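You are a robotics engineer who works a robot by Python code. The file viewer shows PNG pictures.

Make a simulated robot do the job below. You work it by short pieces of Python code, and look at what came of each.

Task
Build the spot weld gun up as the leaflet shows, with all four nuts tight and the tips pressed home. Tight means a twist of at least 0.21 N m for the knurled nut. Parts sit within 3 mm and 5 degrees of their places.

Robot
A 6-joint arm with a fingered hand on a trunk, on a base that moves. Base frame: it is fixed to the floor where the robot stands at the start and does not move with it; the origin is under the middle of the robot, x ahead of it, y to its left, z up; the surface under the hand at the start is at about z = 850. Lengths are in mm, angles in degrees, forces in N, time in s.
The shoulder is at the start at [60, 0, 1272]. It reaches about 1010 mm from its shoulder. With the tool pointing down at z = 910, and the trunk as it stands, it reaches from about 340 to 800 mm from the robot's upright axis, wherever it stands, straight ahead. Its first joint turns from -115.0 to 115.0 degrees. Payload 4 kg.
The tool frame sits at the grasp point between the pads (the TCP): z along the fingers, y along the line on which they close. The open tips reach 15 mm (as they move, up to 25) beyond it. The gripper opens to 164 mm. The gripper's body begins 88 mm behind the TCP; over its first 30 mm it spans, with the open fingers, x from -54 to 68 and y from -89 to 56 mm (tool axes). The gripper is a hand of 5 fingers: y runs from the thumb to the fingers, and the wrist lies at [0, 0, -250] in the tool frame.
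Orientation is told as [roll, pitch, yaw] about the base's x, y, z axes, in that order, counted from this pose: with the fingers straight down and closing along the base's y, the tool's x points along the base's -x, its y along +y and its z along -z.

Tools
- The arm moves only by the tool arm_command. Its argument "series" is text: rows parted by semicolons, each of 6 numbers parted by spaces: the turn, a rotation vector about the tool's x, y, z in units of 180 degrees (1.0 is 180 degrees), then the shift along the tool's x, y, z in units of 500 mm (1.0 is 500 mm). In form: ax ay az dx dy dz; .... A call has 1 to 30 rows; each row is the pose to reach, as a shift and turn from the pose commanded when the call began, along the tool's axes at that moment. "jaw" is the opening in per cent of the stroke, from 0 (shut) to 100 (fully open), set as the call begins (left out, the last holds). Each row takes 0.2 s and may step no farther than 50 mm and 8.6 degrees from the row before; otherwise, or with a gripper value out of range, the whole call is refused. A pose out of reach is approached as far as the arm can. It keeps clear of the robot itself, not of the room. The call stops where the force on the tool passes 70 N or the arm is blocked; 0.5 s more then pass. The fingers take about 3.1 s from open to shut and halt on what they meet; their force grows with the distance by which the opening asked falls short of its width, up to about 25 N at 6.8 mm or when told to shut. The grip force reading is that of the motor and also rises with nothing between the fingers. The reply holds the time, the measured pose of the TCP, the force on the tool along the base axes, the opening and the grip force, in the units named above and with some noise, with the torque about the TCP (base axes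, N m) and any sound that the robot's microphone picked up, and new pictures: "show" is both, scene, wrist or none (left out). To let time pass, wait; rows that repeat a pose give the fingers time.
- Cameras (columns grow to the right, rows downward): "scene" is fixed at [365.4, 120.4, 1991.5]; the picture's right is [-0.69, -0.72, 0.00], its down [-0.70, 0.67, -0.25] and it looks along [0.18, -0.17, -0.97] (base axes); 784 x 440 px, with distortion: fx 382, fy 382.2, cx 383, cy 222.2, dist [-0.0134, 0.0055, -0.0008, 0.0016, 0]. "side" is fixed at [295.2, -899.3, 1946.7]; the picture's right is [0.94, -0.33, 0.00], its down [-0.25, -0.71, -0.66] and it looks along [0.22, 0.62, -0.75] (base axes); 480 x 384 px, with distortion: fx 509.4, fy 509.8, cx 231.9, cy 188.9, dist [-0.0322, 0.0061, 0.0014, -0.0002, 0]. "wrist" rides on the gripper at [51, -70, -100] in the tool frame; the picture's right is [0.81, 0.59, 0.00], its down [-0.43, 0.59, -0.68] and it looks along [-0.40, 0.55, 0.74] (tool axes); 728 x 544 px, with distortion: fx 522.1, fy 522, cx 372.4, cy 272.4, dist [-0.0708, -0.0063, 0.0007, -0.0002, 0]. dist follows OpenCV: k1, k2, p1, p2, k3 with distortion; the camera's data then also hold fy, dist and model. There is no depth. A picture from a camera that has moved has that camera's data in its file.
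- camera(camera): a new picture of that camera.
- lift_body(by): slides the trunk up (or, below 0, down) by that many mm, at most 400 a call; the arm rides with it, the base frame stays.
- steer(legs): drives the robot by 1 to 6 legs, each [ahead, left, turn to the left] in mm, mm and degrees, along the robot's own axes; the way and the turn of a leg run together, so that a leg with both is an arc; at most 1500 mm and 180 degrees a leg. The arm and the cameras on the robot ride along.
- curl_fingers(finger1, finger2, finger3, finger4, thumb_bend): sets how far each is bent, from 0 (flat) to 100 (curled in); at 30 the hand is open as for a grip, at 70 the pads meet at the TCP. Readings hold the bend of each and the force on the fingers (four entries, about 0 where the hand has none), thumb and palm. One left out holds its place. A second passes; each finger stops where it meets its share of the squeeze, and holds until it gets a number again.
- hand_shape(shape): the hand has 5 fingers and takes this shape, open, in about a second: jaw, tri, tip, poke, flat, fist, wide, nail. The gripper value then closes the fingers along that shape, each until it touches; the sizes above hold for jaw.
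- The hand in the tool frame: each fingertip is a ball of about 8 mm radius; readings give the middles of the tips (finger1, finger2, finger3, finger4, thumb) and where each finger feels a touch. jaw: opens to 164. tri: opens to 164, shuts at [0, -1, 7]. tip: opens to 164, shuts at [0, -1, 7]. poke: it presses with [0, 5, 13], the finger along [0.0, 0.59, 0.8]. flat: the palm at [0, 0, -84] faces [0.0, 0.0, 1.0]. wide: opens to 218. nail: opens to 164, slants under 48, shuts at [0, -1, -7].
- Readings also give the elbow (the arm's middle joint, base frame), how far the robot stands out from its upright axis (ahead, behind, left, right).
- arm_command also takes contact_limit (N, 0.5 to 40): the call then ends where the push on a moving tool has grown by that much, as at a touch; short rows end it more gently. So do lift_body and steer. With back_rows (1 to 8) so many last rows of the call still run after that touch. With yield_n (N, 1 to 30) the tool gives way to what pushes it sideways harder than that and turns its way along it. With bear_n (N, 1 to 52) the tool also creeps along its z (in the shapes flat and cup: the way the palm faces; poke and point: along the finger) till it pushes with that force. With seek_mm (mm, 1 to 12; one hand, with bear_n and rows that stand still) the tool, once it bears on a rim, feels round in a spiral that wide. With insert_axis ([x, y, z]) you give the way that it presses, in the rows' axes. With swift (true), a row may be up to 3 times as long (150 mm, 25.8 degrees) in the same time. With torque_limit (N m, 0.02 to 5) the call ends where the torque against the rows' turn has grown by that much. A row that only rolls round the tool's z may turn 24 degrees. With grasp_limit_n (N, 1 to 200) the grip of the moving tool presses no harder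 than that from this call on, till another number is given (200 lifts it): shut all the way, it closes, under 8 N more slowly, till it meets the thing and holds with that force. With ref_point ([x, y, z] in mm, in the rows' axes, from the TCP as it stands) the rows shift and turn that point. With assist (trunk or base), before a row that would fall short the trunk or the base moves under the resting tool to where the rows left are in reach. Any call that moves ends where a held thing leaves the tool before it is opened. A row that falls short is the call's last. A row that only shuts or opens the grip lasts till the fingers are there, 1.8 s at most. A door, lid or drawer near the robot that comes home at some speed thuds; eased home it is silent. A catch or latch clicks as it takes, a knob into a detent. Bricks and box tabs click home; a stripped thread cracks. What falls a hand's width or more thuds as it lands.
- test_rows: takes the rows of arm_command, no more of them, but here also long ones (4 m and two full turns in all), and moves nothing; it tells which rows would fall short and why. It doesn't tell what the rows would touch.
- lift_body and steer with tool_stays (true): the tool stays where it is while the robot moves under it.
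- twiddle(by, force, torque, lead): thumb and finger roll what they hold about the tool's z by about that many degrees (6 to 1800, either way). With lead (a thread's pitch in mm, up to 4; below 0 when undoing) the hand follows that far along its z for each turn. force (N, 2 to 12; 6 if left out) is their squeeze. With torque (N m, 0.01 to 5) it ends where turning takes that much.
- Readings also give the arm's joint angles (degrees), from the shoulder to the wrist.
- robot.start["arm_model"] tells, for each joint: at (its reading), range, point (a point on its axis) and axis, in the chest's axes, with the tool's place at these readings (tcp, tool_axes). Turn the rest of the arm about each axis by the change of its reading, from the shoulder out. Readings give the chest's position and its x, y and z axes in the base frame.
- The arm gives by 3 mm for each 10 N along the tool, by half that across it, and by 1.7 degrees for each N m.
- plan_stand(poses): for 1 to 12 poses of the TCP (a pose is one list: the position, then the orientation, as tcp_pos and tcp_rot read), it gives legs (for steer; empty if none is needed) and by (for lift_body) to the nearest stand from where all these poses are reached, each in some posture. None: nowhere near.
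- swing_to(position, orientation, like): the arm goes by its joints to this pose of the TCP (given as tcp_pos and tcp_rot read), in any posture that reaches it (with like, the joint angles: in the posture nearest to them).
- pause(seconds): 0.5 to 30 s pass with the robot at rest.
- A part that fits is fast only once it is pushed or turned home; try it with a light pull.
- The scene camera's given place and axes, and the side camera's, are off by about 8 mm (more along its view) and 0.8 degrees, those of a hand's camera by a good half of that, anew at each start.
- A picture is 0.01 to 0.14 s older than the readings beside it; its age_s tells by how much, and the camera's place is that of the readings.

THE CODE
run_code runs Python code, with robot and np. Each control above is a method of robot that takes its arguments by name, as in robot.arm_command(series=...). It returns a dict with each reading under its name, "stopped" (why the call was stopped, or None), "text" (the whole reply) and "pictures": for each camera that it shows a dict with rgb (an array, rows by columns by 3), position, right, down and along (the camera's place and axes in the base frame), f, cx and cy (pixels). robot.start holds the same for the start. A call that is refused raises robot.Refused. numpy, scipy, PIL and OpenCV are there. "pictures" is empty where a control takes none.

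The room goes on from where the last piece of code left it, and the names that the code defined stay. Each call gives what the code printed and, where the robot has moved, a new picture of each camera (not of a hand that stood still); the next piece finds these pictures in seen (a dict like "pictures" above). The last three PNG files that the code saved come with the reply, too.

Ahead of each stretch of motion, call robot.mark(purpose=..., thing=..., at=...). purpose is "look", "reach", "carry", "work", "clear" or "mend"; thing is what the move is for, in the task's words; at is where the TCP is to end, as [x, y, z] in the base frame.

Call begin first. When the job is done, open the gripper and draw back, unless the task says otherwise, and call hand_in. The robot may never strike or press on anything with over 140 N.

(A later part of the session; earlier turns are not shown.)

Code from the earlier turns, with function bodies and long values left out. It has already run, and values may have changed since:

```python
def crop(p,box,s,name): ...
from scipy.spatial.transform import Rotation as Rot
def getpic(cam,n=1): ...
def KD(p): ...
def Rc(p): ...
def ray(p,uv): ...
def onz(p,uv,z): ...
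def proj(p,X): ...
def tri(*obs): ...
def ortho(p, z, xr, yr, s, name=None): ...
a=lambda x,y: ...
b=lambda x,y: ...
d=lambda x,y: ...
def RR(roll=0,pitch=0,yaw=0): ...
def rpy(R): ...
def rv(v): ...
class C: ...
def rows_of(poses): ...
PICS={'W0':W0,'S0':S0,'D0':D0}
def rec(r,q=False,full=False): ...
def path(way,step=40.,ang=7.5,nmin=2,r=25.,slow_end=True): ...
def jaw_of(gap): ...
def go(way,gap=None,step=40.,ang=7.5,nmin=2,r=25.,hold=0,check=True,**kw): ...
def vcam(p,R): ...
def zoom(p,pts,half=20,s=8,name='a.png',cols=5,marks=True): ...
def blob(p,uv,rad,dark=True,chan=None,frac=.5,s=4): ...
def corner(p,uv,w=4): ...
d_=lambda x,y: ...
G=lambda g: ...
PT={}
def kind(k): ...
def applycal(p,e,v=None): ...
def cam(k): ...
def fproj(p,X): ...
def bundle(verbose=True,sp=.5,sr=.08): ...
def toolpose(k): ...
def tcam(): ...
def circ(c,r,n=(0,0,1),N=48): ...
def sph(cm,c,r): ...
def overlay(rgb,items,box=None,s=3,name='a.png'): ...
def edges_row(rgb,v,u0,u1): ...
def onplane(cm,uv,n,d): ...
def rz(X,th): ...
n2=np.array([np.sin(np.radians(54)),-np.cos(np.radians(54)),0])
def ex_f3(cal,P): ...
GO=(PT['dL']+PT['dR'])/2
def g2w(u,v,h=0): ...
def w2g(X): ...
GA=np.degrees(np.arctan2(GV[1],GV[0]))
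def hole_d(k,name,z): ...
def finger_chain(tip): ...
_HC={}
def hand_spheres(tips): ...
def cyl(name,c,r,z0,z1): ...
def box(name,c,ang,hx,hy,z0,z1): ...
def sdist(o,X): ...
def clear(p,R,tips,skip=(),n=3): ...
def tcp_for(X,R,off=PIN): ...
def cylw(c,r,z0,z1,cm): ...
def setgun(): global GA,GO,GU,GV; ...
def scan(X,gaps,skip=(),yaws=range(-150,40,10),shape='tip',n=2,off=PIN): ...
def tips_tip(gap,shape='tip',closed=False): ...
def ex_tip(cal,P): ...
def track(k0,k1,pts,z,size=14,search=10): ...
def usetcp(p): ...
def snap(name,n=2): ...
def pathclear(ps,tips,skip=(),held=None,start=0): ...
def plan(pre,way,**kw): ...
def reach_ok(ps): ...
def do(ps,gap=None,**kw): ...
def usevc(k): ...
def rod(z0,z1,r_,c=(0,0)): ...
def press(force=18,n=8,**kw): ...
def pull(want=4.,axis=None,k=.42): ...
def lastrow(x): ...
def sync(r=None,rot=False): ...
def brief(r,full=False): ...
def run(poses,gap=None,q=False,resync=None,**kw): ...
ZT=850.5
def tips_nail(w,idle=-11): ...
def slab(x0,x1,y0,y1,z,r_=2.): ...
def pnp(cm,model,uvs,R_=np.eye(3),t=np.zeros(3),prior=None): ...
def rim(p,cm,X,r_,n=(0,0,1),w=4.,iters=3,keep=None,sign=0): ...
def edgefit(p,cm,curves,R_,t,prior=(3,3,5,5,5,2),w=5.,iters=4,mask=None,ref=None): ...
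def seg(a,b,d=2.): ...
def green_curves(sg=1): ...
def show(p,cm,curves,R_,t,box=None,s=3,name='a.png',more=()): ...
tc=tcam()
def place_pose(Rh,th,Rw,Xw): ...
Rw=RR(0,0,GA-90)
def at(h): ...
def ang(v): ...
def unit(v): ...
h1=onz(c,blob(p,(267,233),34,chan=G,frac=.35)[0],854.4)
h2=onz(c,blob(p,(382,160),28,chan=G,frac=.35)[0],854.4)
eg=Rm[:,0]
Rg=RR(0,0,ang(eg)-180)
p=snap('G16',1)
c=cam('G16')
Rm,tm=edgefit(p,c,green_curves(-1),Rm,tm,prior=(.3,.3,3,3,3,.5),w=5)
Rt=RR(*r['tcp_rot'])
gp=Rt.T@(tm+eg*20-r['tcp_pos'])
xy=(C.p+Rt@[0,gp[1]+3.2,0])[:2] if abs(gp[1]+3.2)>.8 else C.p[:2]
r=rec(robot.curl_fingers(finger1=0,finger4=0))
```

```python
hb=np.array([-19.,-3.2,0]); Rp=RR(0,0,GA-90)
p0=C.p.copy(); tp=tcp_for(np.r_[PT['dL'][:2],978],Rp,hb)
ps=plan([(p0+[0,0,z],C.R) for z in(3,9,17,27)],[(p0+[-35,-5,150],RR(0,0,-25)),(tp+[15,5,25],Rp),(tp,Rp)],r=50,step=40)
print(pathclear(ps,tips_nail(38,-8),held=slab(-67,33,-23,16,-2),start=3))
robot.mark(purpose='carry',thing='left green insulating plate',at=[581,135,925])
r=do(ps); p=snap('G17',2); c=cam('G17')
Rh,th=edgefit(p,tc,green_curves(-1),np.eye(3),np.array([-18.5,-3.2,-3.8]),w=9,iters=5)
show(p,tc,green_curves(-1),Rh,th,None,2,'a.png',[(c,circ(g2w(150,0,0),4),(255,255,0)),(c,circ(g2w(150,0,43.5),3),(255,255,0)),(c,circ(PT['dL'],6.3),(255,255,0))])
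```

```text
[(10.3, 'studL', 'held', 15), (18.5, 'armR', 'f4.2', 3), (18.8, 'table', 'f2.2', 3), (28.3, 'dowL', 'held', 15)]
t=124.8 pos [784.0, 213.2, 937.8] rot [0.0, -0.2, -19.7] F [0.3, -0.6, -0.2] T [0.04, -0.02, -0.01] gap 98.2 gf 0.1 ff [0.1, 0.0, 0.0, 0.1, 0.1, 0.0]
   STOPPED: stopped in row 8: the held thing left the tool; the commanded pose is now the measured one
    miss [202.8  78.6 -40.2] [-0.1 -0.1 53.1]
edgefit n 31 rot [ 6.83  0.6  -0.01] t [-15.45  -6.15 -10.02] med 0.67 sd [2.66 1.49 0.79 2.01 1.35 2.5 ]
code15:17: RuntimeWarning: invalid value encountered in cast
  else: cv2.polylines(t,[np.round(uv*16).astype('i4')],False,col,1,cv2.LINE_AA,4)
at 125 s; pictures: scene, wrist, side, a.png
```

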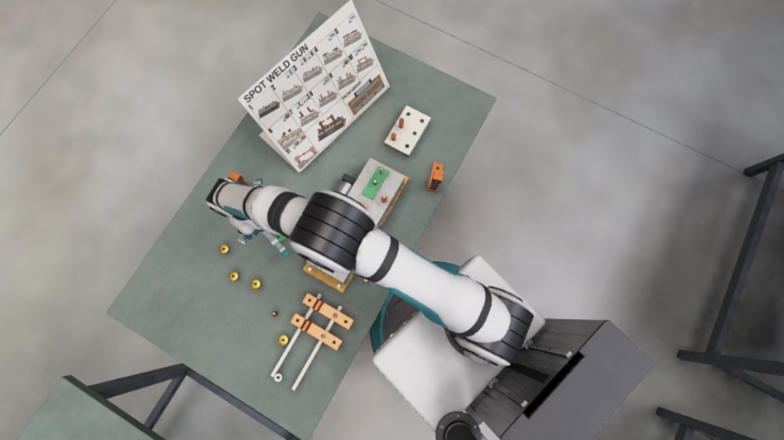

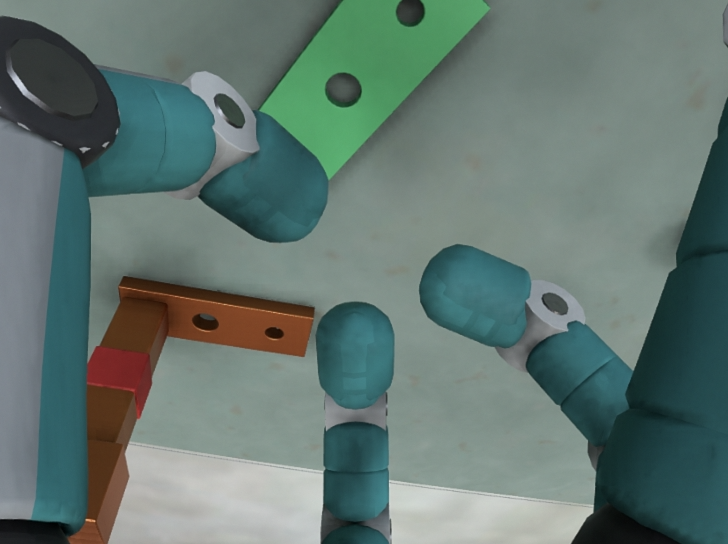

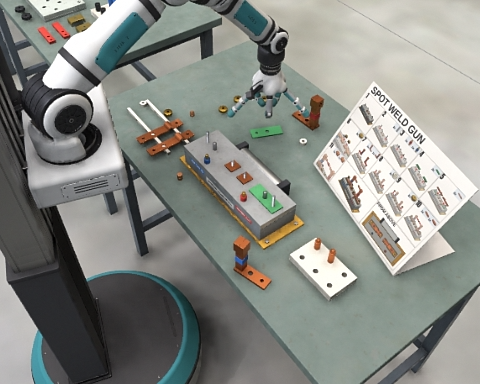

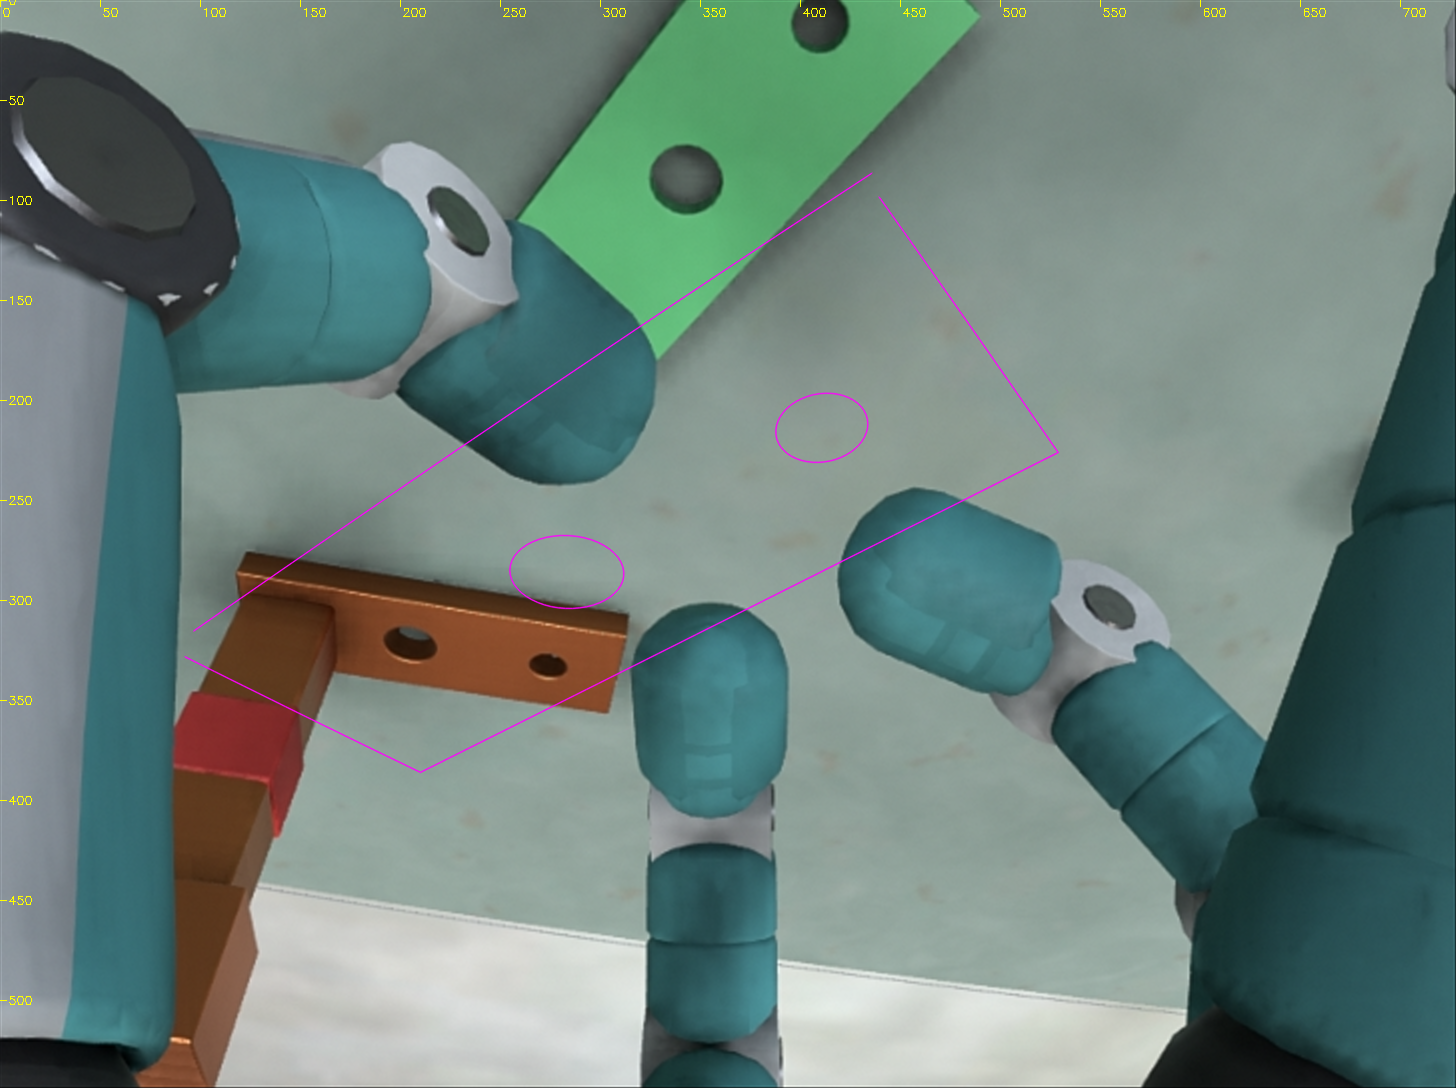

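```python
sync(rot=True)
h1=onz(c,blob(p,(343,89),25,chan=G,frac=.35)[0],854.4); h2=onz(c,(410,12),854.4); print(h1,h2,ang(h2-h1))
Rm,tm=edgefit(p,c,green_curves(-1),RR(0,0,ang(h2-h1)-180),h1,prior=(.3,.3,3,3,3,.5),w=5); print(rpy(Rm)); eg=Rm[:,0]
Rg=RR(0,0,rpy(Rm)[2]); xy=tcp_for(tm+eg*3,Rg,[0,-3.2,0])[:2]
print(clear(np.r_[xy,851],Rg,tips_nail(44),skip=('table',)), clear(np.r_[xy,890],Rg,tips_nail(44),skip=('table',)))
robot.mark(purpose='mend',thing='left green insulating plate: pick it up again',at=[*xy,851])
r=go([(np.r_[xy,880],Rg),(np.r_[xy,863],Rg)],gap=48,step=18,r=10,hold=1); print(r['fingertips'],r['shape'])
p=snap('G18',2); c=cam('G18')
Rm,tm=edgefit(p,c,green_curves(-1),Rm,tm,prior=(.3,.3,3,3,3,.5),w=8); eg=Rm[:,0]; Rt=RR(*r['tcp_rot']); gp=Rt.T@(tm+eg*3-r['tcp_pos']); print('grip point in tool',gp,rpy(Rm))
show(p,c,green_curves(-1),Rm,tm,None,2,'a.png')
```

```text
[784.8  206.93 854.4 ] [750.21 210.85 854.4 ] 173.5261772645852
edgefit n 150 rot [-0.1  -0.06  0.35] t [785.16 207.21 853.7 ] med 0.27 sd [0.44 0.34 0.16 0.2  0.17 0.62]
[-0.1  -0.07 -6.13]
[(22.0, 'wash', 'f4.2'), (23.7, 'gunplate', 'f1.2'), (26.9, 'armRfoot', 'f4.2')] [(27.7, 'armR', 'f4.2'), (36.0, 'gun', 'f1.2'), (40.7, 'wash', 'f4.2')]
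t=126.5 pos [782.1, 210.2, 863.0] rot [0.0, 0.1, -5.8] F [0.6, -0.5, -0.4] T [0.0, -0.02, 0.02] gap 48.3 gf 0.0 ff [0.0, 0.0, 0.0, 0.0, 0.1, 0.1]
    miss [-0.4 -0.5  0. ] [0.  0.1 0.3]
[[112.8, -36.6, -11.5], [19.7, 25.3, -6.9], [-19.2, 26.1, -7.2], [-112.9, -35.6, -11.0], [0.5, -32.3, -7.2]] nail
edgefit n 207 rot [ 0.52  0.17 -0.13] t [785.01 206.18 853.86] med 0.24 sd [0.27 0.2  0.13 0.06 0.09 0.17]
grip point in tool [-0.32 -3.69  9.13] [ 0.4   0.16 -6.25]
at 127 s; pictures: scene, wrist, side, a.png
```

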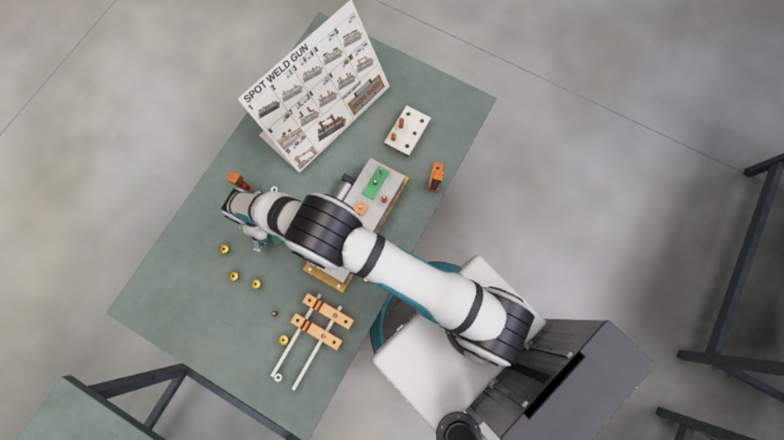

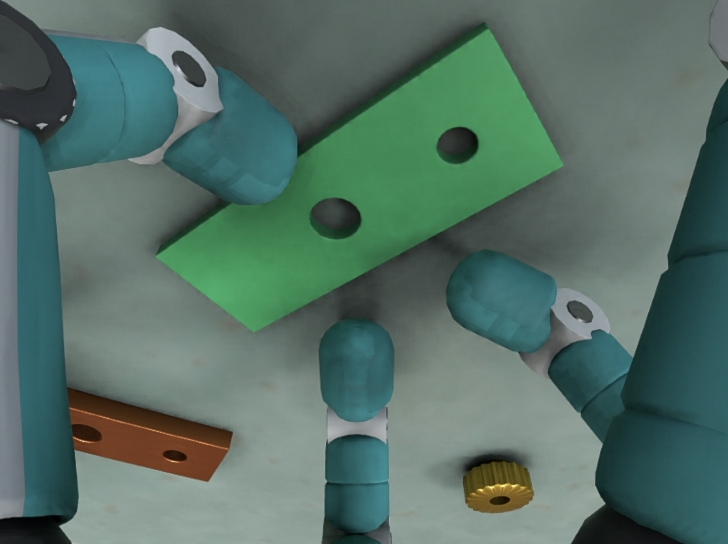

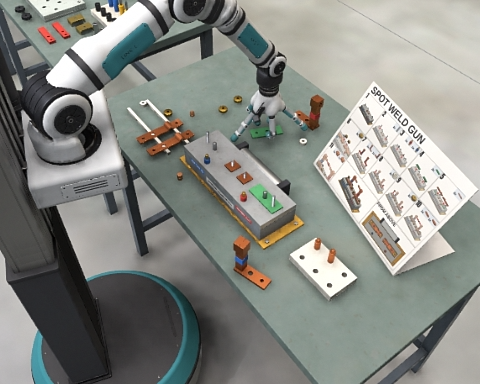

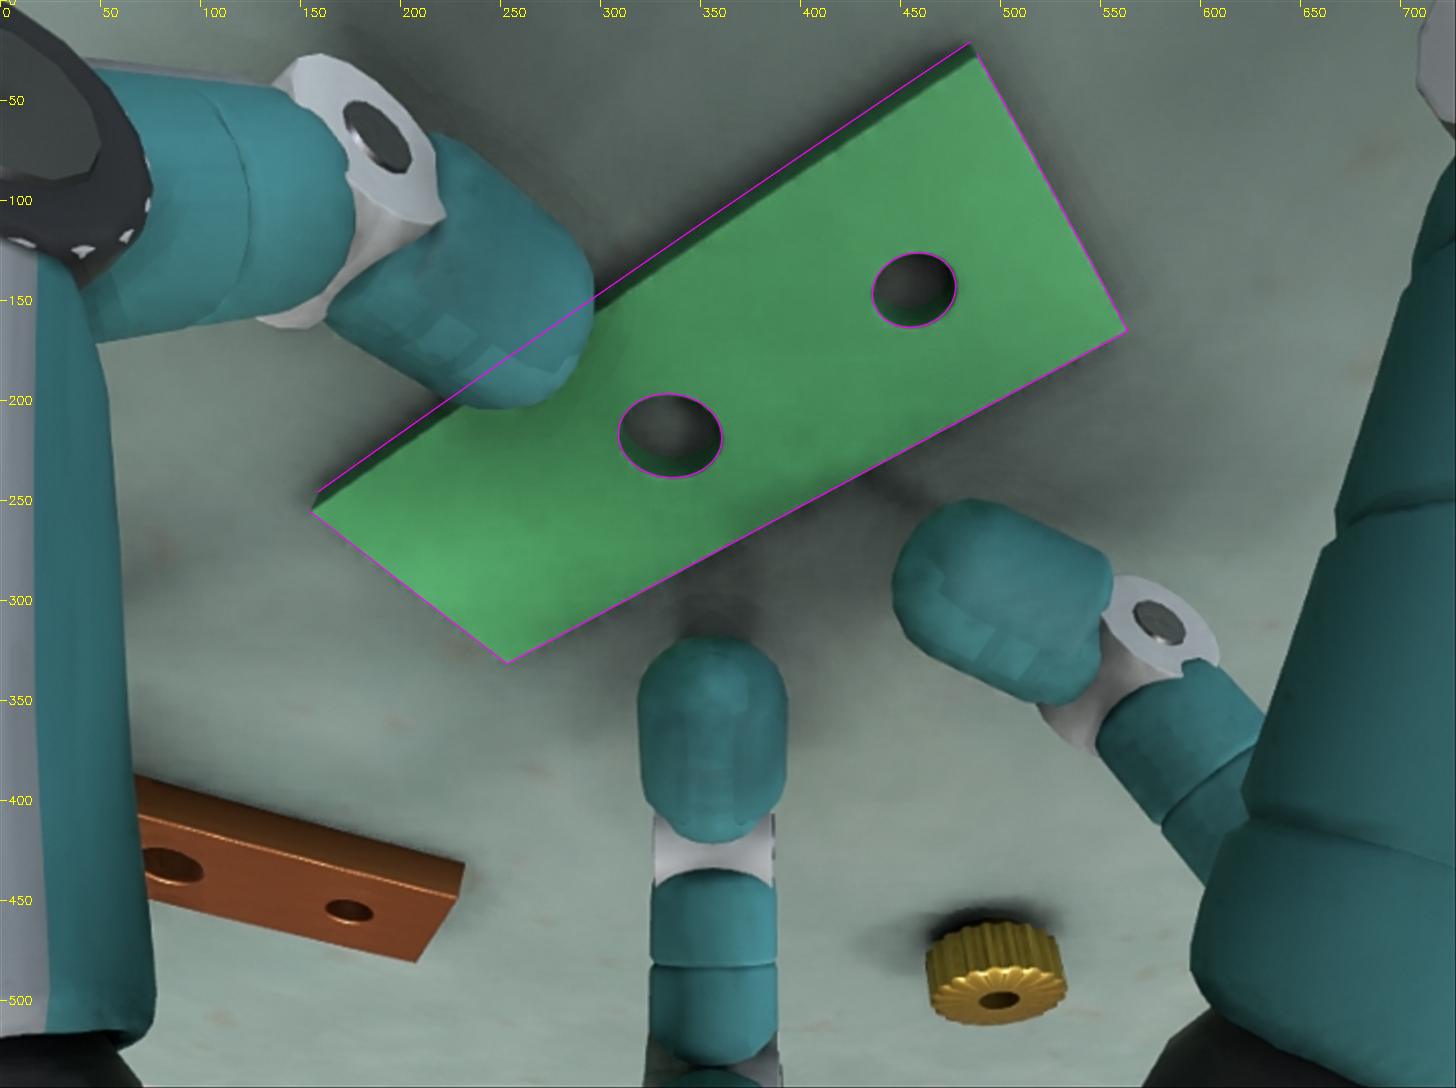

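```python
xy=(C.p+Rt@[0,(gp[1]+3.2)*.7,0])[:2]
r=do([(np.r_[xy,z],Rg) for z in(860,857,855,853,851.5,850,848.5,847)],contact_limit=4)
assert r['stopped'] and r['tcp_pos'][2]<853
r=run([(C.p,C.R)]*3,bear_n=5)
r=run([(C.p,C.R)]*3,gap=0,bear_n=5,grasp_limit_n=9); print(r['fingertips'],r['bend'])
assert 33<r['finger_gap']<42
r=rec(robot.curl_fingers(finger1=0,finger4=0)); print(r['fingertips'],r['bend'])
p0=C.p.copy()
r=do([(p0+[0,0,z],C.R) for z in(2,5,9,13)]); print(r['fingertips']); p=snap('G19',2)
Rh,th=edgefit(p,tc,green_curves(-1),np.eye(3),np.array([-3.3,-3.5,-3.5]),w=9,iters=5)
show(p,tc,green_curves(-1),Rh,th,None,2,'a.png')
```

```text
t=128.8 pos [783.6, 210.4, 850.5] rot [0.0, 0.1, -5.8] F [0.0, -0.3, 1.6] T [-0.01, 0.0, 0.03] gap 48.3 gf 0.0 ff [0.0, 0.3, 0.2, 0.1, 0.8, 0.1]
   STOPPED: stopped in row 8: the force on the tool changed by as much as was asked; the commanded pose now lies on the row's line, as far along as the tool got
    touch : [None, [17.5, 21.6, -0.3], None, None, [-0.1, -29.5, -1.1]]
    miss [1.2 0.1 3.5] [0.  0.1 0.3]
t=129.9 pos [783.1, 210.3, 849.8] rot [0.1, 0.1, -5.8] F [-0.6, 1.6, 5.1] T [0.03, -0.03, -0.01] gap 48.6 gf 0.0 ff [0.1, 2.0, 1.5, 0.0, 1.8, 0.0]
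    mean force : [-0.14, 0.58, 4.35]
    touch : [None, [16.8, 22.7, 0.3], [-17.4, 21.9, 0.2], None, [0.3, -27.8, 0.1]]
    miss [ 0.7  0.  -0.7] [0.1 0.1 0.3]
t=131.1 pos [782.5, 210.1, 848.7] rot [0.0, 0.1, -5.8] F [-0.2, 0.5, 2.9] T [-0.07, 0.09, 0.02] gap 41.5 gf 9.8 ff [1.7, 2.5, 2.3, 0.9, 4.9, 0.1]
    mean force : [-0.13, 0.41, 4.42]
    touch : [[108.6, -35.7, -0.3], [15.8, 15.2, -2.3], [-14.9, 14.3, -1.8], [-108.9, -34.9, -1.1], [0.4, -23.8, -4.7]]
    miss [ 0.1 -0.2  0.4] [0.  0.1 0.3]
[[109.5, -34.8, -7.1], [14.8, 22.1, -8.7], [-13.7, 22.3, -9.3], [-109.1, -35.3, -8.5], [0.1, -29.8, -9.0]] [9.0, 67.0, 67.0, 9.0, 53.0]
t=132.1 pos [783.5, 210.7, 849.6] rot [0.0, 0.1, -5.8] F [-0.1, -0.4, 2.9] T [0.02, 0.05, -0.02] gap 94.2 gf 8.3 ff [0.4, 4.2, 3.6, 0.1, 7.6, 0.0]
    mean force : [-0.76, 0.03, 4.25]
    touch : [[108.3, -35.1, 0.7], [15.4, 15.0, -0.5], [-14.9, 14.6, -0.7], None, [-1.4, -24.1, -4.4]]
[[109.5, -34.8, -7.1], [13.7, 20.9, -8.5], [-14.5, 21.4, -8.1], [-114.7, -37.0, -13.7], [-0.8, -29.5, -7.8]] [8.0, 67.0, 67.0, 0.0, 53.0]
t=133.2 pos [782.3, 210.8, 861.7] rot [0.1, 0.1, -5.8] F [-0.2, 0.7, 0.1] T [0.0, 0.01, -0.02] gap 93.7 gf 6.7 ff [0.0, 3.2, 3.0, 0.1, 6.4, 0.0]
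    touch : [None, [14.1, 14.1, -0.5], [-14.9, 13.7, -1.3], None, [-1.1, -24.2, -1.2]]
    miss [-0.1  0.5  0.9] [0.1 0.1 0.3]
[[109.5, -34.8, -7.1], [13.7, 20.9, -8.5], [-14.3, 21.2, -7.7], [-114.7, -37.0, -13.7], [-0.8, -29.5, -7.8]]
edgefit n 182 rot [ 1.34 -0.52  0.53] t [-3.49 -3.97 -2.65] med 0.56 sd [0.37 0.3  0.17 0.06 0.12 0.22]
at 133 s; pictures: scene, wrist, side, a.png
```

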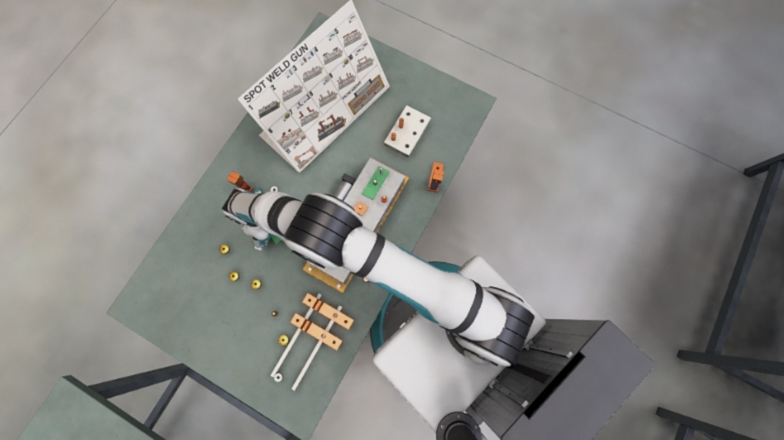

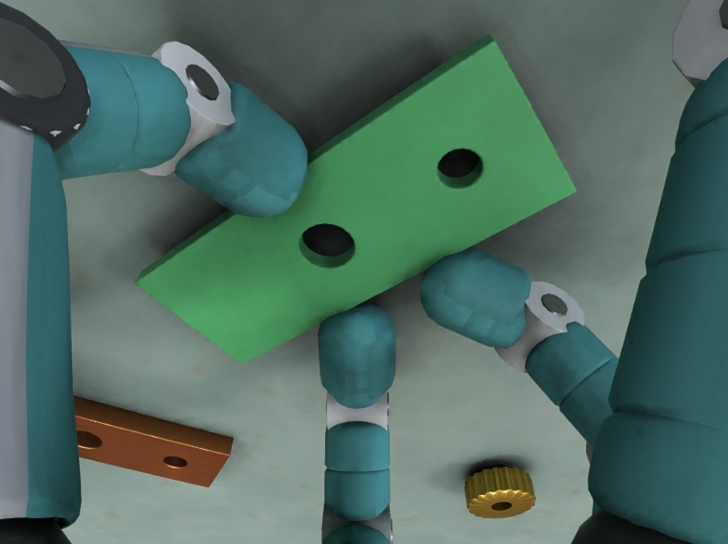

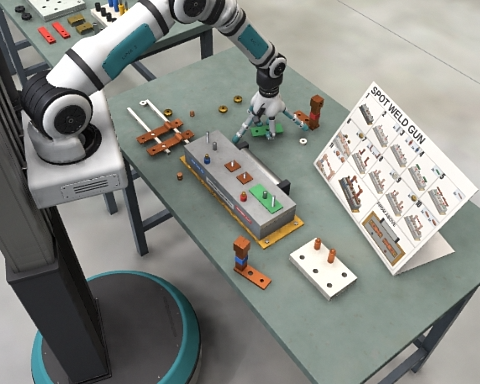

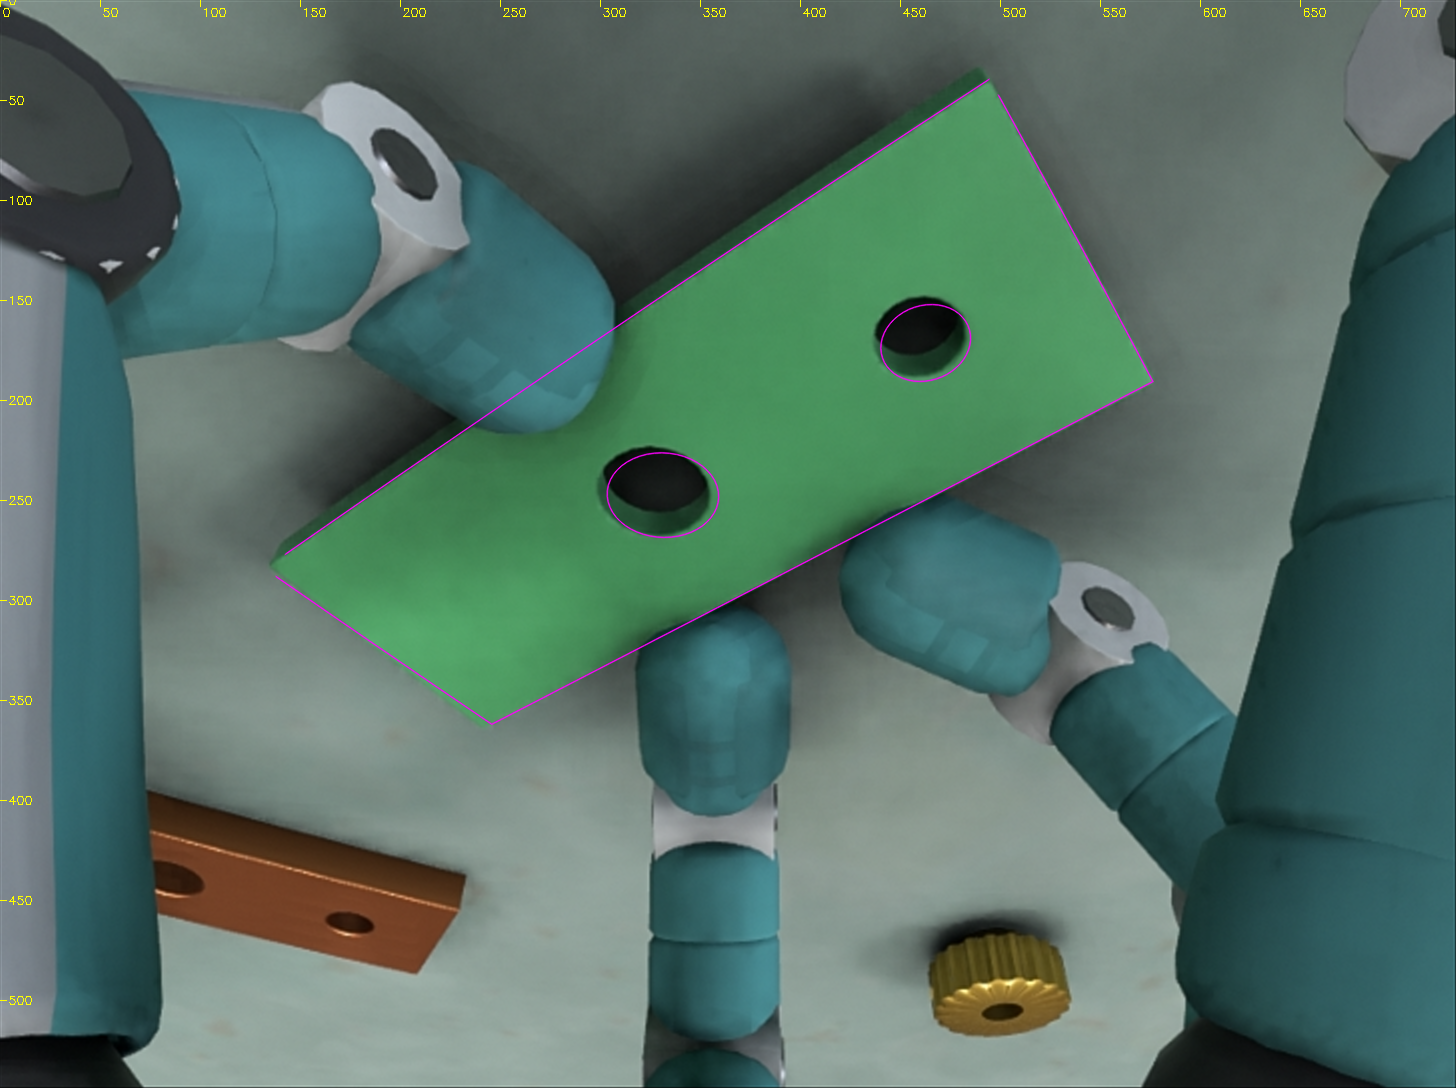

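```python
def green_inhand(p,sg,t0):
    h1=blob(p,fproj(tc,t0)[0]+[0,-4],38,chan=G,frac=.25)[0]
    uv1=rim(p,tc,t0,6.5,w=8,iters=4)[0]; uv2=rim(p,tc,t0+[-35*sg,0,0],4.7,w=8,iters=4)[0]
    return uv1,uv2
Rh,th=edgefit(p,tc,green_curves(-1),rv([-2,0,0]),np.array([-3.6,-5.3,-3.2]),w=4,iters=5)
hb=th.copy(); hb[2]=0
p0=C.p.copy(); tp=tcp_for(np.r_[PT['dL'][:2],978],Rp,hb)
ps=plan([],[(p0+[-20,-5,135],RR(0,0,-22)),(tp+[20,8,22],Rp),(tp,Rp)],r=55,step=24,ang=5)
print(len(ps),pathclear(ps,tips_nail(38,-8),held=slab(-52,50,-25,14,-2),start=1))
robot.mark(purpose='carry',thing='left green insulating plate',at=[588,121,925])
r=do(ps); p=snap('G20',2); c=cam('G20')
Rh,th=edgefit(p,tc,green_curves(-1),Rh,th,w=6,iters=5); print(np.degrees(Rot.from_matrix(Rh).as_rotvec()))
show(p,tc,green_curves(-1),Rh,th,None,2,'a.png',[(c,circ(g2w(150,0,0),4),(255,255,0)),(c,circ(g2w(150,0,43.5),3),(255,255,0)),(c,circ(PT['dL'],6.3),(255,255,0))])
```

```text
edgefit n 201 rot [-0.31  0.    0.3 ] t [-3.42 -5.75 -3.61] med 0.24 sd [0.28 0.15 0.1  0.05 0.08 0.13]
18 [(10.3, 'studL', 'held', 17), (27.9, 'wash', 'f4.2', 1), (28.3, 'dowL', 'held', 17), (28.6, 'table', 'f2.2', 1)]
t=137.3 pos [589.5, 119.0, 978.0] rot [0.2, 0.1, -72.6] F [0.3, -0.6, -0.2] T [-0.03, 0.0, 0.01] gap 93.8 gf 6.7 ff [0.1, 3.1, 3.1, 0.1, 6.6, 0.0]
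    touch : [None, [14.9, 14.3, -0.4], [-15.2, 14.3, -1.1], None, [-1.4, -24.3, -0.9]]
    miss [ 1.3 -1.5  0. ] [ 0.2 -0.2  0.2]
edgefit n 203 rot [ 0.12  0.17 -0.12] t [-3.44 -5.86 -3.67] med 0.24 sd [0.29 0.15 0.1  0.04 0.07 0.13]
[-2.19  0.17  0.19]
at 137 s; pictures: scene, wrist, side, a.png
```

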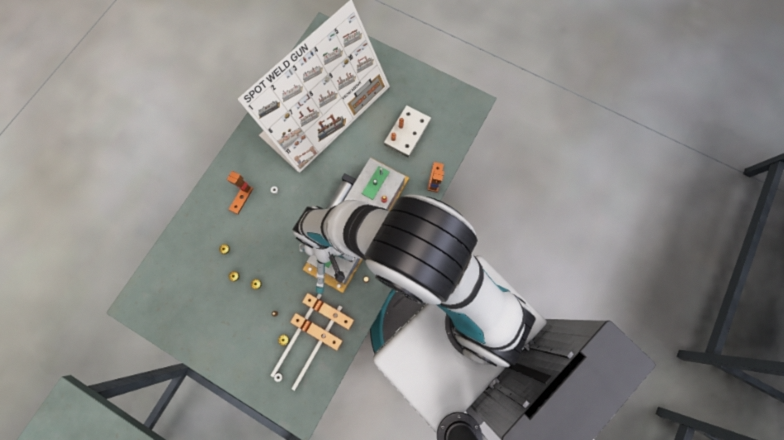

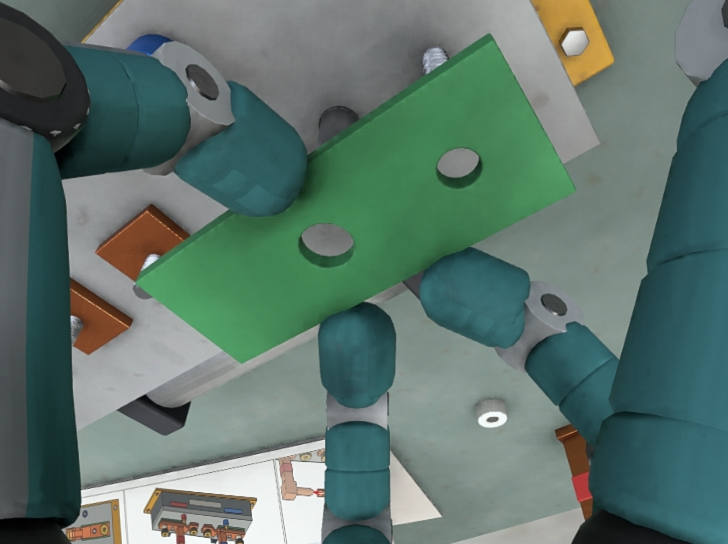

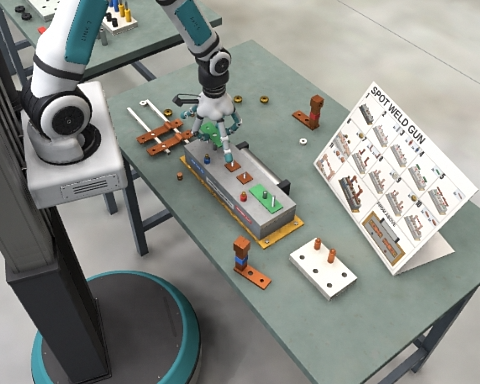

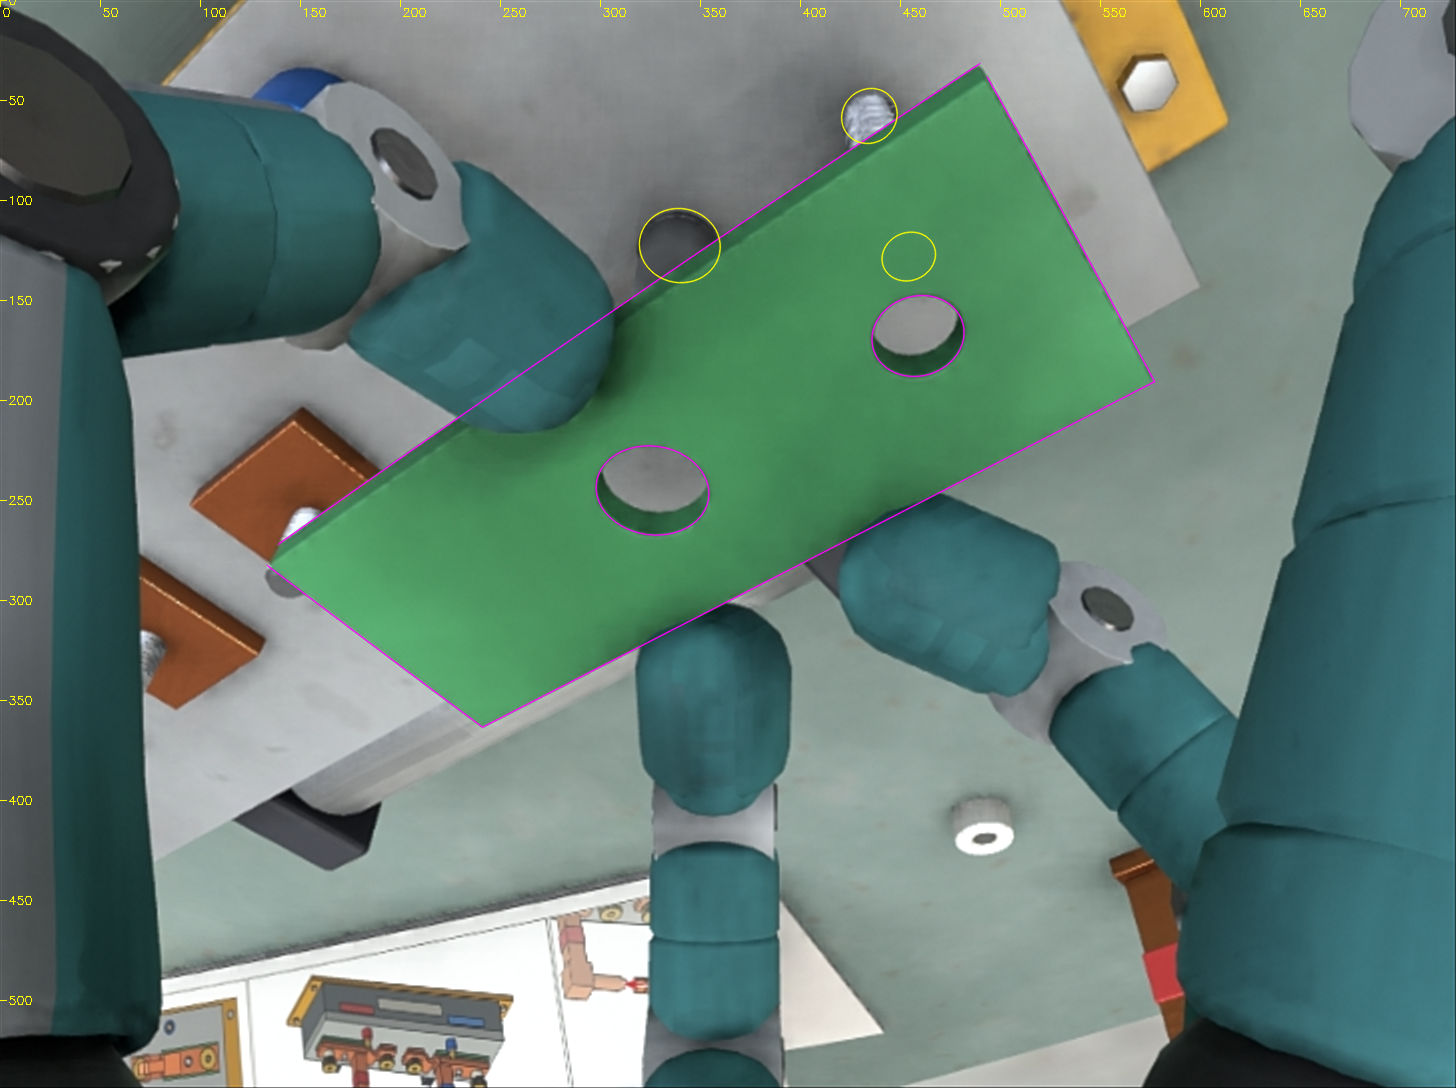

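```python
def at(h): return place_pose(Rh,th,Rw,g2w(115,0,h))
C.p=C.p+(np.array(r['tcp_pos'])-C.p)*.4
r=go([at(52)],step=4,ang=2,nmin=3)
Rt=RR(*r['tcp_rot']); print('small hole',w2g(r['tcp_pos']+Rt@(th+Rh@[35,0,4])),'big',w2g(r['tcp_pos']+Rt@(th+Rh@[0,0,4])))
ps=[at(h) for h in (50.5,49,47,45,42,38,34,31,29,27,24,20,16,12,9,7,5,3.5,2)]
r=do(ps,contact_limit=2.5); p=snap('G21',1)
Rt=RR(*r['tcp_rot']); Rh,th=edgefit(p,tc,green_curves(-1),Rh,th); print('small hole',w2g(r['tcp_pos']+Rt@(th+Rh@[35,0,4])),'big',w2g(r['tcp_pos']+Rt@(th+Rh@[0,0,4])))
```

```text
t=138.2 pos [589.0, 120.6, 971.0] rot [-1.9, 0.2, -72.6] F [-0.3, -0.4, -1.0] T [-0.03, -0.02, 0.03] gap 93.8 gf 6.2 ff [0.0, 3.2, 3.1, 0.0, 6.5, 0.0]
    touch : [None, [14.7, 14.3, -1.8], [-15.4, 14.2, -0.6], None, [-1.2, -23.8, -1.6]]
    miss [ 0.7  0.4 -0.7] [ 0.4 -0.2 -0. ]
small hole [150.19   0.85  47.48] big [115.19   0.84  47.26]
t=142.6 pos [588.9, 120.0, 925.4] rot [-1.8, 0.2, -72.5] F [0.1, -0.2, -0.7] T [-0.04, 0.0, -0.01] gap 93.8 gf 7.0 ff [0.1, 3.3, 3.3, 0.0, 6.7, 0.0]
   STOPPED: stopped in row 19: the force on the tool changed by as much as was asked; the commanded pose now lies on the row's line, as far along as the tool got
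    touch : [None, [14.6, 13.6, -0.1], [-15.2, 13.8, -0.7], None, [-1.5, -24.3, -1.3]]
    miss [ 0.6 -0.2  3.7] [ 0.5 -0.3  0.1]
edgefit n 177 rot [ 0.22 -0.09 -0.18] t [-3.34 -5.96 -3.24] med 0.25 sd [0.28 0.16 0.1  0.05 0.08 0.14]
small hole [149.73   0.27   1.4 ] big [114.73   0.44   1.22]
at 143 s; pictures: scene, wrist, side
```

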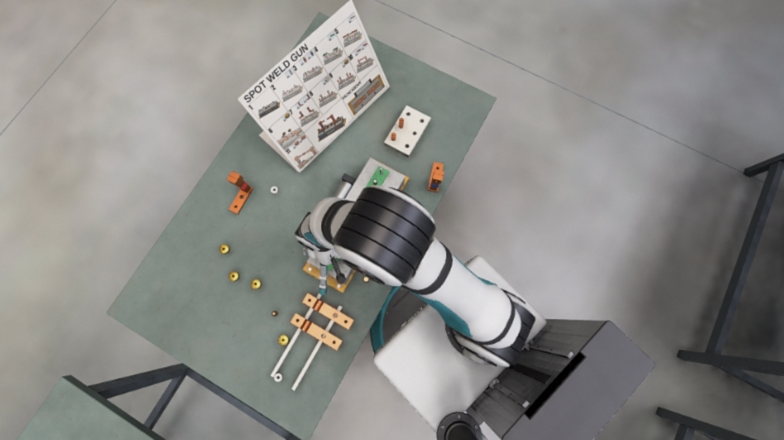

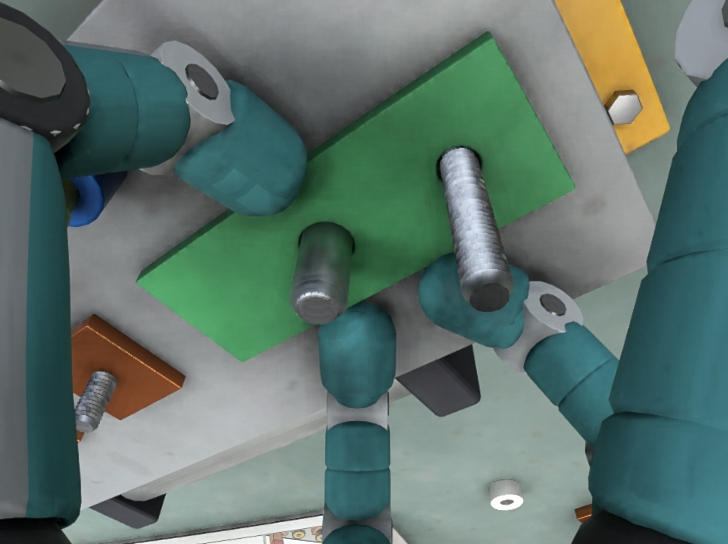

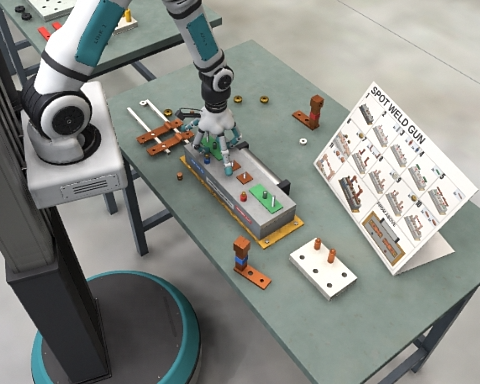

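```python
robot.mark(purpose='clear',thing='left green insulating plate',at=[589,120,990])
p0=C.p.copy()
r=do([(p0+[0,0,z],C.R) for z in(.5,1.5,4,10,22,40,58)],gap=50); p=snap('G22',1)
box('greenL',g2w(118,0),GA,19,50,GO[2],GO[2]+4)
for k,dip,pip in(('T1',(252,128),(95,101)),('T2',(284,160),(146,141)),('T6',(276,151),(135,133)),('T8',(271,146),(125,123)),('P9',(303,179),(178,168)),('P6',(312,190),(192,178)),('G3',(191,72),None),('G7',(204,82),None)):
    ft=PICS[k]['r']['fingertips'][4]
    print(k,rz(np.array(ft),-90),rz(onplane(tc,dip,np.array([1.,0,0]),9.3),-90),None if pip is None else rz(onplane(tc,pip,np.array([1.,0,0]),10.5),-90))
for k,dip,pip in(('T1',(531,281),None),('T2',(507,274),(605,393)),('T6',(519,278),(619,397)),('P9',(484,270),(586,390)),('G3',(578,310),None),('G7',(555,304),None)):
    ft=PICS[k]['r']['fingertips'][1]
    print(k,rz(np.array(ft),54),rz(onplane(tc,dip,n2,9.3),54),None if pip is None else rz(onplane(tc,pip,n2,10.5),54),[rz(q,54).round(1).tolist() for q in finger_chain(np.array(ft))[1:3]])
```

```text
t=146.1 pos [586.7, 119.1, 981.7] rot [-2.3, -0.1, -72.6] F [0.7, 0.0, -0.5] T [-0.04, 0.0, 0.01] gap 50.1 gf 0.2 ff [0.1, 0.1, 0.0, 0.0, 0.0, 0.0]
    miss [-1.6 -1.1 -1.7] [ 0.   0.1 -0. ]
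T1 [27.9  6.3] [ 40.19 -14.71] [ 60.45 -41.08]
T2 [18.9  5.7] [ 32.17 -14.36] [ 53.5  -40.23]
T6 [21.  7.] [ 34.3  -14.18] [ 55.02 -40.51]
T8 [22.5  5.8] [ 35.57 -14.23] [ 56.55 -40.35]
P9 [13.9  6.2] [ 27.03 -14.14] [ 48.58 -39.97]
P6 [11.3  6.3] [ 24.42 -14.61] [ 46.42 -39.55]
G3 [32.4 -7.7] [ 53.33 -16.47] None
G7 [29.  -6.9] [ 50.86 -15.64] None
T1 [24.18  6.1 ] [40.4  -9.17] None [[52.8, -39.4], [39.4, -9.8]]
T2 [18.38  6.1 ] [34.18 -8.8 ] [ 48.37 -39.4 ] [[47.9, -39.0], [33.5, -9.9]]
T6 [20.92  6.3 ] [37.23 -9.17] [ 51.56 -39.74] [[49.8, -39.1], [36.0, -9.7]]
P9 [12.22  5.9 ] [28.18 -9.43] [ 43.92 -39.56] [[42.1, -39.1], [27.1, -10.3]]
G3 [30.54 -6.1 ] [ 51.12 -15.43] None [[67.7, -43.0], [50.5, -15.4]]
G7 [24.91 -7.7 ] [ 45.02 -15.27] None [[64.5, -41.9], [45.5, -15.5]]
at 146 s; pictures: scene, wrist, side
```

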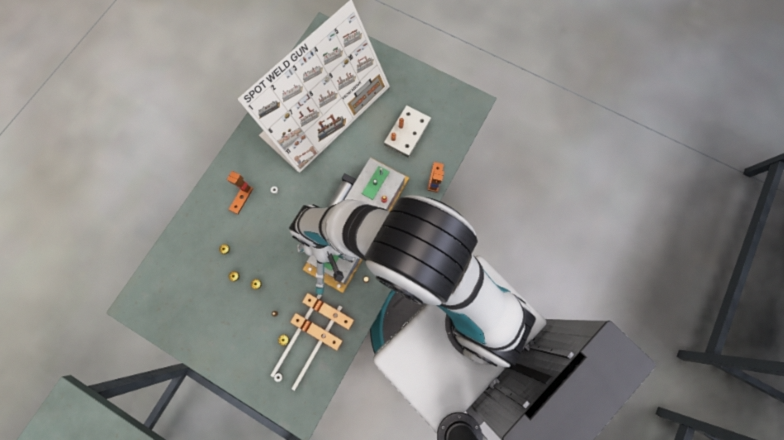

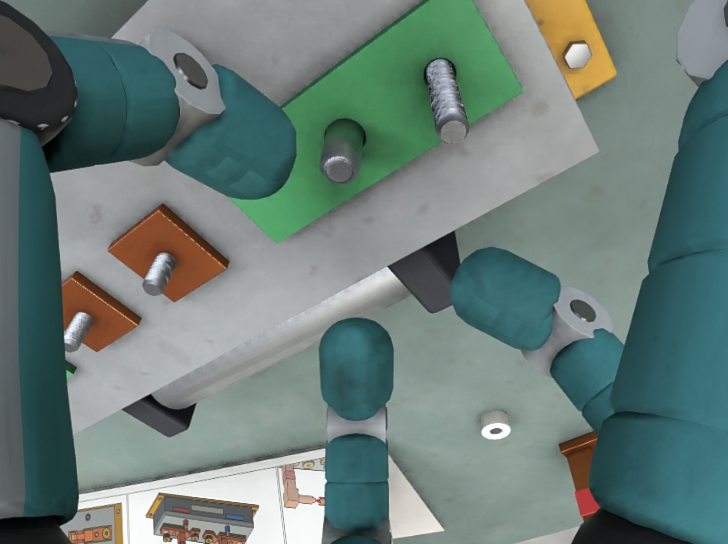

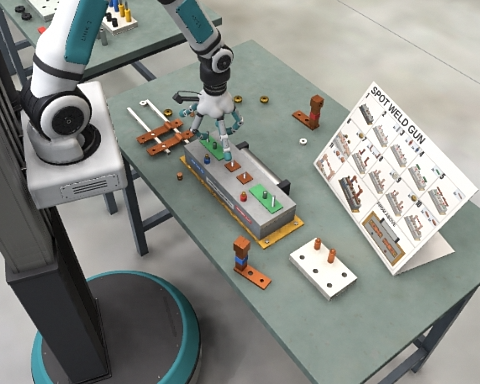

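```python
_fc=finger_chain
def finger_chain(tip):
    if abs(tip[0])<3 and tip[1]<0 and np.hypot(tip[0],tip[1])<50:
        r_=-tip[1]; k=np.clip((6.3-tip[2])/13.5,0,1)
        return [np.array([0,-46.,-100]),np.array([0,-(r_+34+6*k),-40.3-3*k]),np.array([0,-(r_+13.2+8.3*k),-14.3-1.7*k]),np.array(tip,float)]
    return _fc(tip)
_HC.clear()
def tips_flat(w,c=-2.,closed=False,z=6.5):
    y=c+w/2+8; t=[[86,-28,7] if closed else [113,-36.7,-11],[y*.727,y,z],[-y*.727,y,z],None,[0,c-w/2-8,z]]; t[3]=[-t[0][0]]+t[0][1:]; return t
for k in('s1a','s1b','s1c','s2a','s2b','s2c','r1a','r1b','r2a','r2b'): print(k,w2g(PT[k]).round(1))
for nm,a_,b_ in(('rail1','r1a','r1b'),('rail2','r2a','r2b')): box(nm,(PT[a_]+PT[b_])/2,ang(PT[b_]-PT[a_]),131,5,ZT,862.5)
for nm in('s1','s2'): box(nm,(PT[nm+'a']+PT[nm+'c'])/2,ang(PT[nm+'c']-PT[nm+'a']),79,16,862,867.5); box(nm+'h',PT[nm+'a']+unit(PT[nm+'c']-PT[nm+'a'])*28,ang(PT[nm+'c']-PT[nm+'a']),9,16,862,877)
for nm,ps_ in(('s2',17),('s1',-163)):
    X=(PT[nm+'a']+PT[nm+'c'])/2; X[2]=865.3; R=RR(0,0,ps_); p_=tcp_for(X,R,[0,-2,6.5])
    print(nm,clear(p_,R,tips_flat(41),skip=(nm,nm+'h'),n=4),clear(p_,R,tips_flat(32,closed=True),skip=(nm,nm+'h'),n=3))
    print(robot.test_rows(series=rows_of([(p_-[0,60,0],R)]))['text'][:120])
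for s in(1,-1):
    R=RR(0,0,GA-270); p_=tcp_for(g2w(s*89,0,11),R,[0,-2,6.5]); print(s,clear(p_,R,tips_flat(40),n=5),clear(p_,R,tips_flat(32,closed=True),n=4))
    for sh in(0,45,60):
        print(sh,robot.test_rows(series=rows_of([(p_-[0,sh,0]+[0,0,60],RR(0,0,-160)),(p_-[0,sh,0]+[0,0,60],R),(p_-[0,sh,0],R)]))['text'][:150])
```

```text
s1a [271.1   1.3 -56.8]
s1b [270.4 -86.1 -56.1]
s1c [ 270.7 -121.7  -56.1]
s2a [336.5   1.1 -56.9]
s2b [336.4 -86.1 -56.1]
s2c [ 335.8 -121.4  -56.1]
r1a [241.2 -15.7 -61.6]
r1b [501.6 -16.8 -61.6]
r2a [241.  -86.1 -61.6]
r2b [502.4 -87.6 -61.6]
s2 [(-4.7, 'rail2', 'f2.2'), (6.6, 'table', 'f2.2'), (6.7, 's1', 'f5.2'), (9.3, 'rail1', 'f3.2')] [(-2.1, 'rail2', 'f2.2'), (6.4, 'table', 'f1.2'), (10.5, 's1', 'f5.2')]
every row is in reach
fingertips at the last pose, as now bent (base frame): [[365.0, 184.0, 880.0], [434.0, 270.0, 878.
s1 [(-5.3, 'rail2', 'f3.2'), (6.6, 'table', 'f2.2'), (6.7, 's2', 'f5.2'), (10.3, 'rail1', 'f2.2')] [(-2.9, 'rail2', 'f3.2'), (6.4, 'table', 'f1.2'), (10.5, 's2', 'f5.2')]
every row is in reach
fingertips at the last pose, as now bent (base frame): [[576.0, 250.0, 881.0], [507.0, 163.0, 878.
1 [(2.4, 'gun', 'f2.2'), (2.9, 'greenL', 'f3.2'), (5.3, 'fitL', 'f2.2'), (8.2, 'fitL2', 'f2.2'), (14.4, 'dowL', 'f3.2')] [(0.1, 'greenL', 'f5.2'), (2.2, 'gun', 'f1.2'), (5.8, 'padL', 'f1.2'), (5.9, 'fitL', 'f2.2')]
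0 would fall short: row 2, 3 (row 2: joint 6 at its end (1 is at the shoulder); short by 1.0 mm and 9.0 degrees; the last pose is in reach with the trun
45 would fall short: row 2, 3 (row 2: joint 6 at its end (1 is at the shoulder); short by 2.0 mm and 14.0 degrees; another posture of the arm reaches the
60 would fall short: row 2, 3 (row 2: joint 6 at its end (1 is at the shoulder); short by 1.0 mm and 17.0 degrees; another posture of the arm reaches the
-1 [(2.4, 'gun', 'f2.2'), (2.9, 'greenR', 'f5.2'), (5.6, 'fitR', 'f3.2'), (8.6, 'fitR2', 'f3.2'), (14.7, 'dowR', 'f2.2')] [(0.1, 'greenR', 'f5.2'), (2.2, 'gun', 'f1.2'), (6.1, 'padR', 'f4.2'), (6.2, 'fitR', 'f3.2')]
0 would fall short: row 2, 3 (row 2: joint 6 at its end (1 is at the shoulder); short by 2.0 mm and 32.0 degrees; another posture of the arm reaches the
45 would fall short: row 2, 3 (row 2: joint 6 at its end (1 is at the shoulder); short by 3.0 mm and 37.0 degrees; another posture of the arm reaches the
60 would fall short: row 2, 3 (row 2: joint 6 at its end (1 is at the shoulder); short by 2.0 mm and 39.0 degrees; another posture of the arm reaches the
at 146 s; pictures: scene, wrist, side
```

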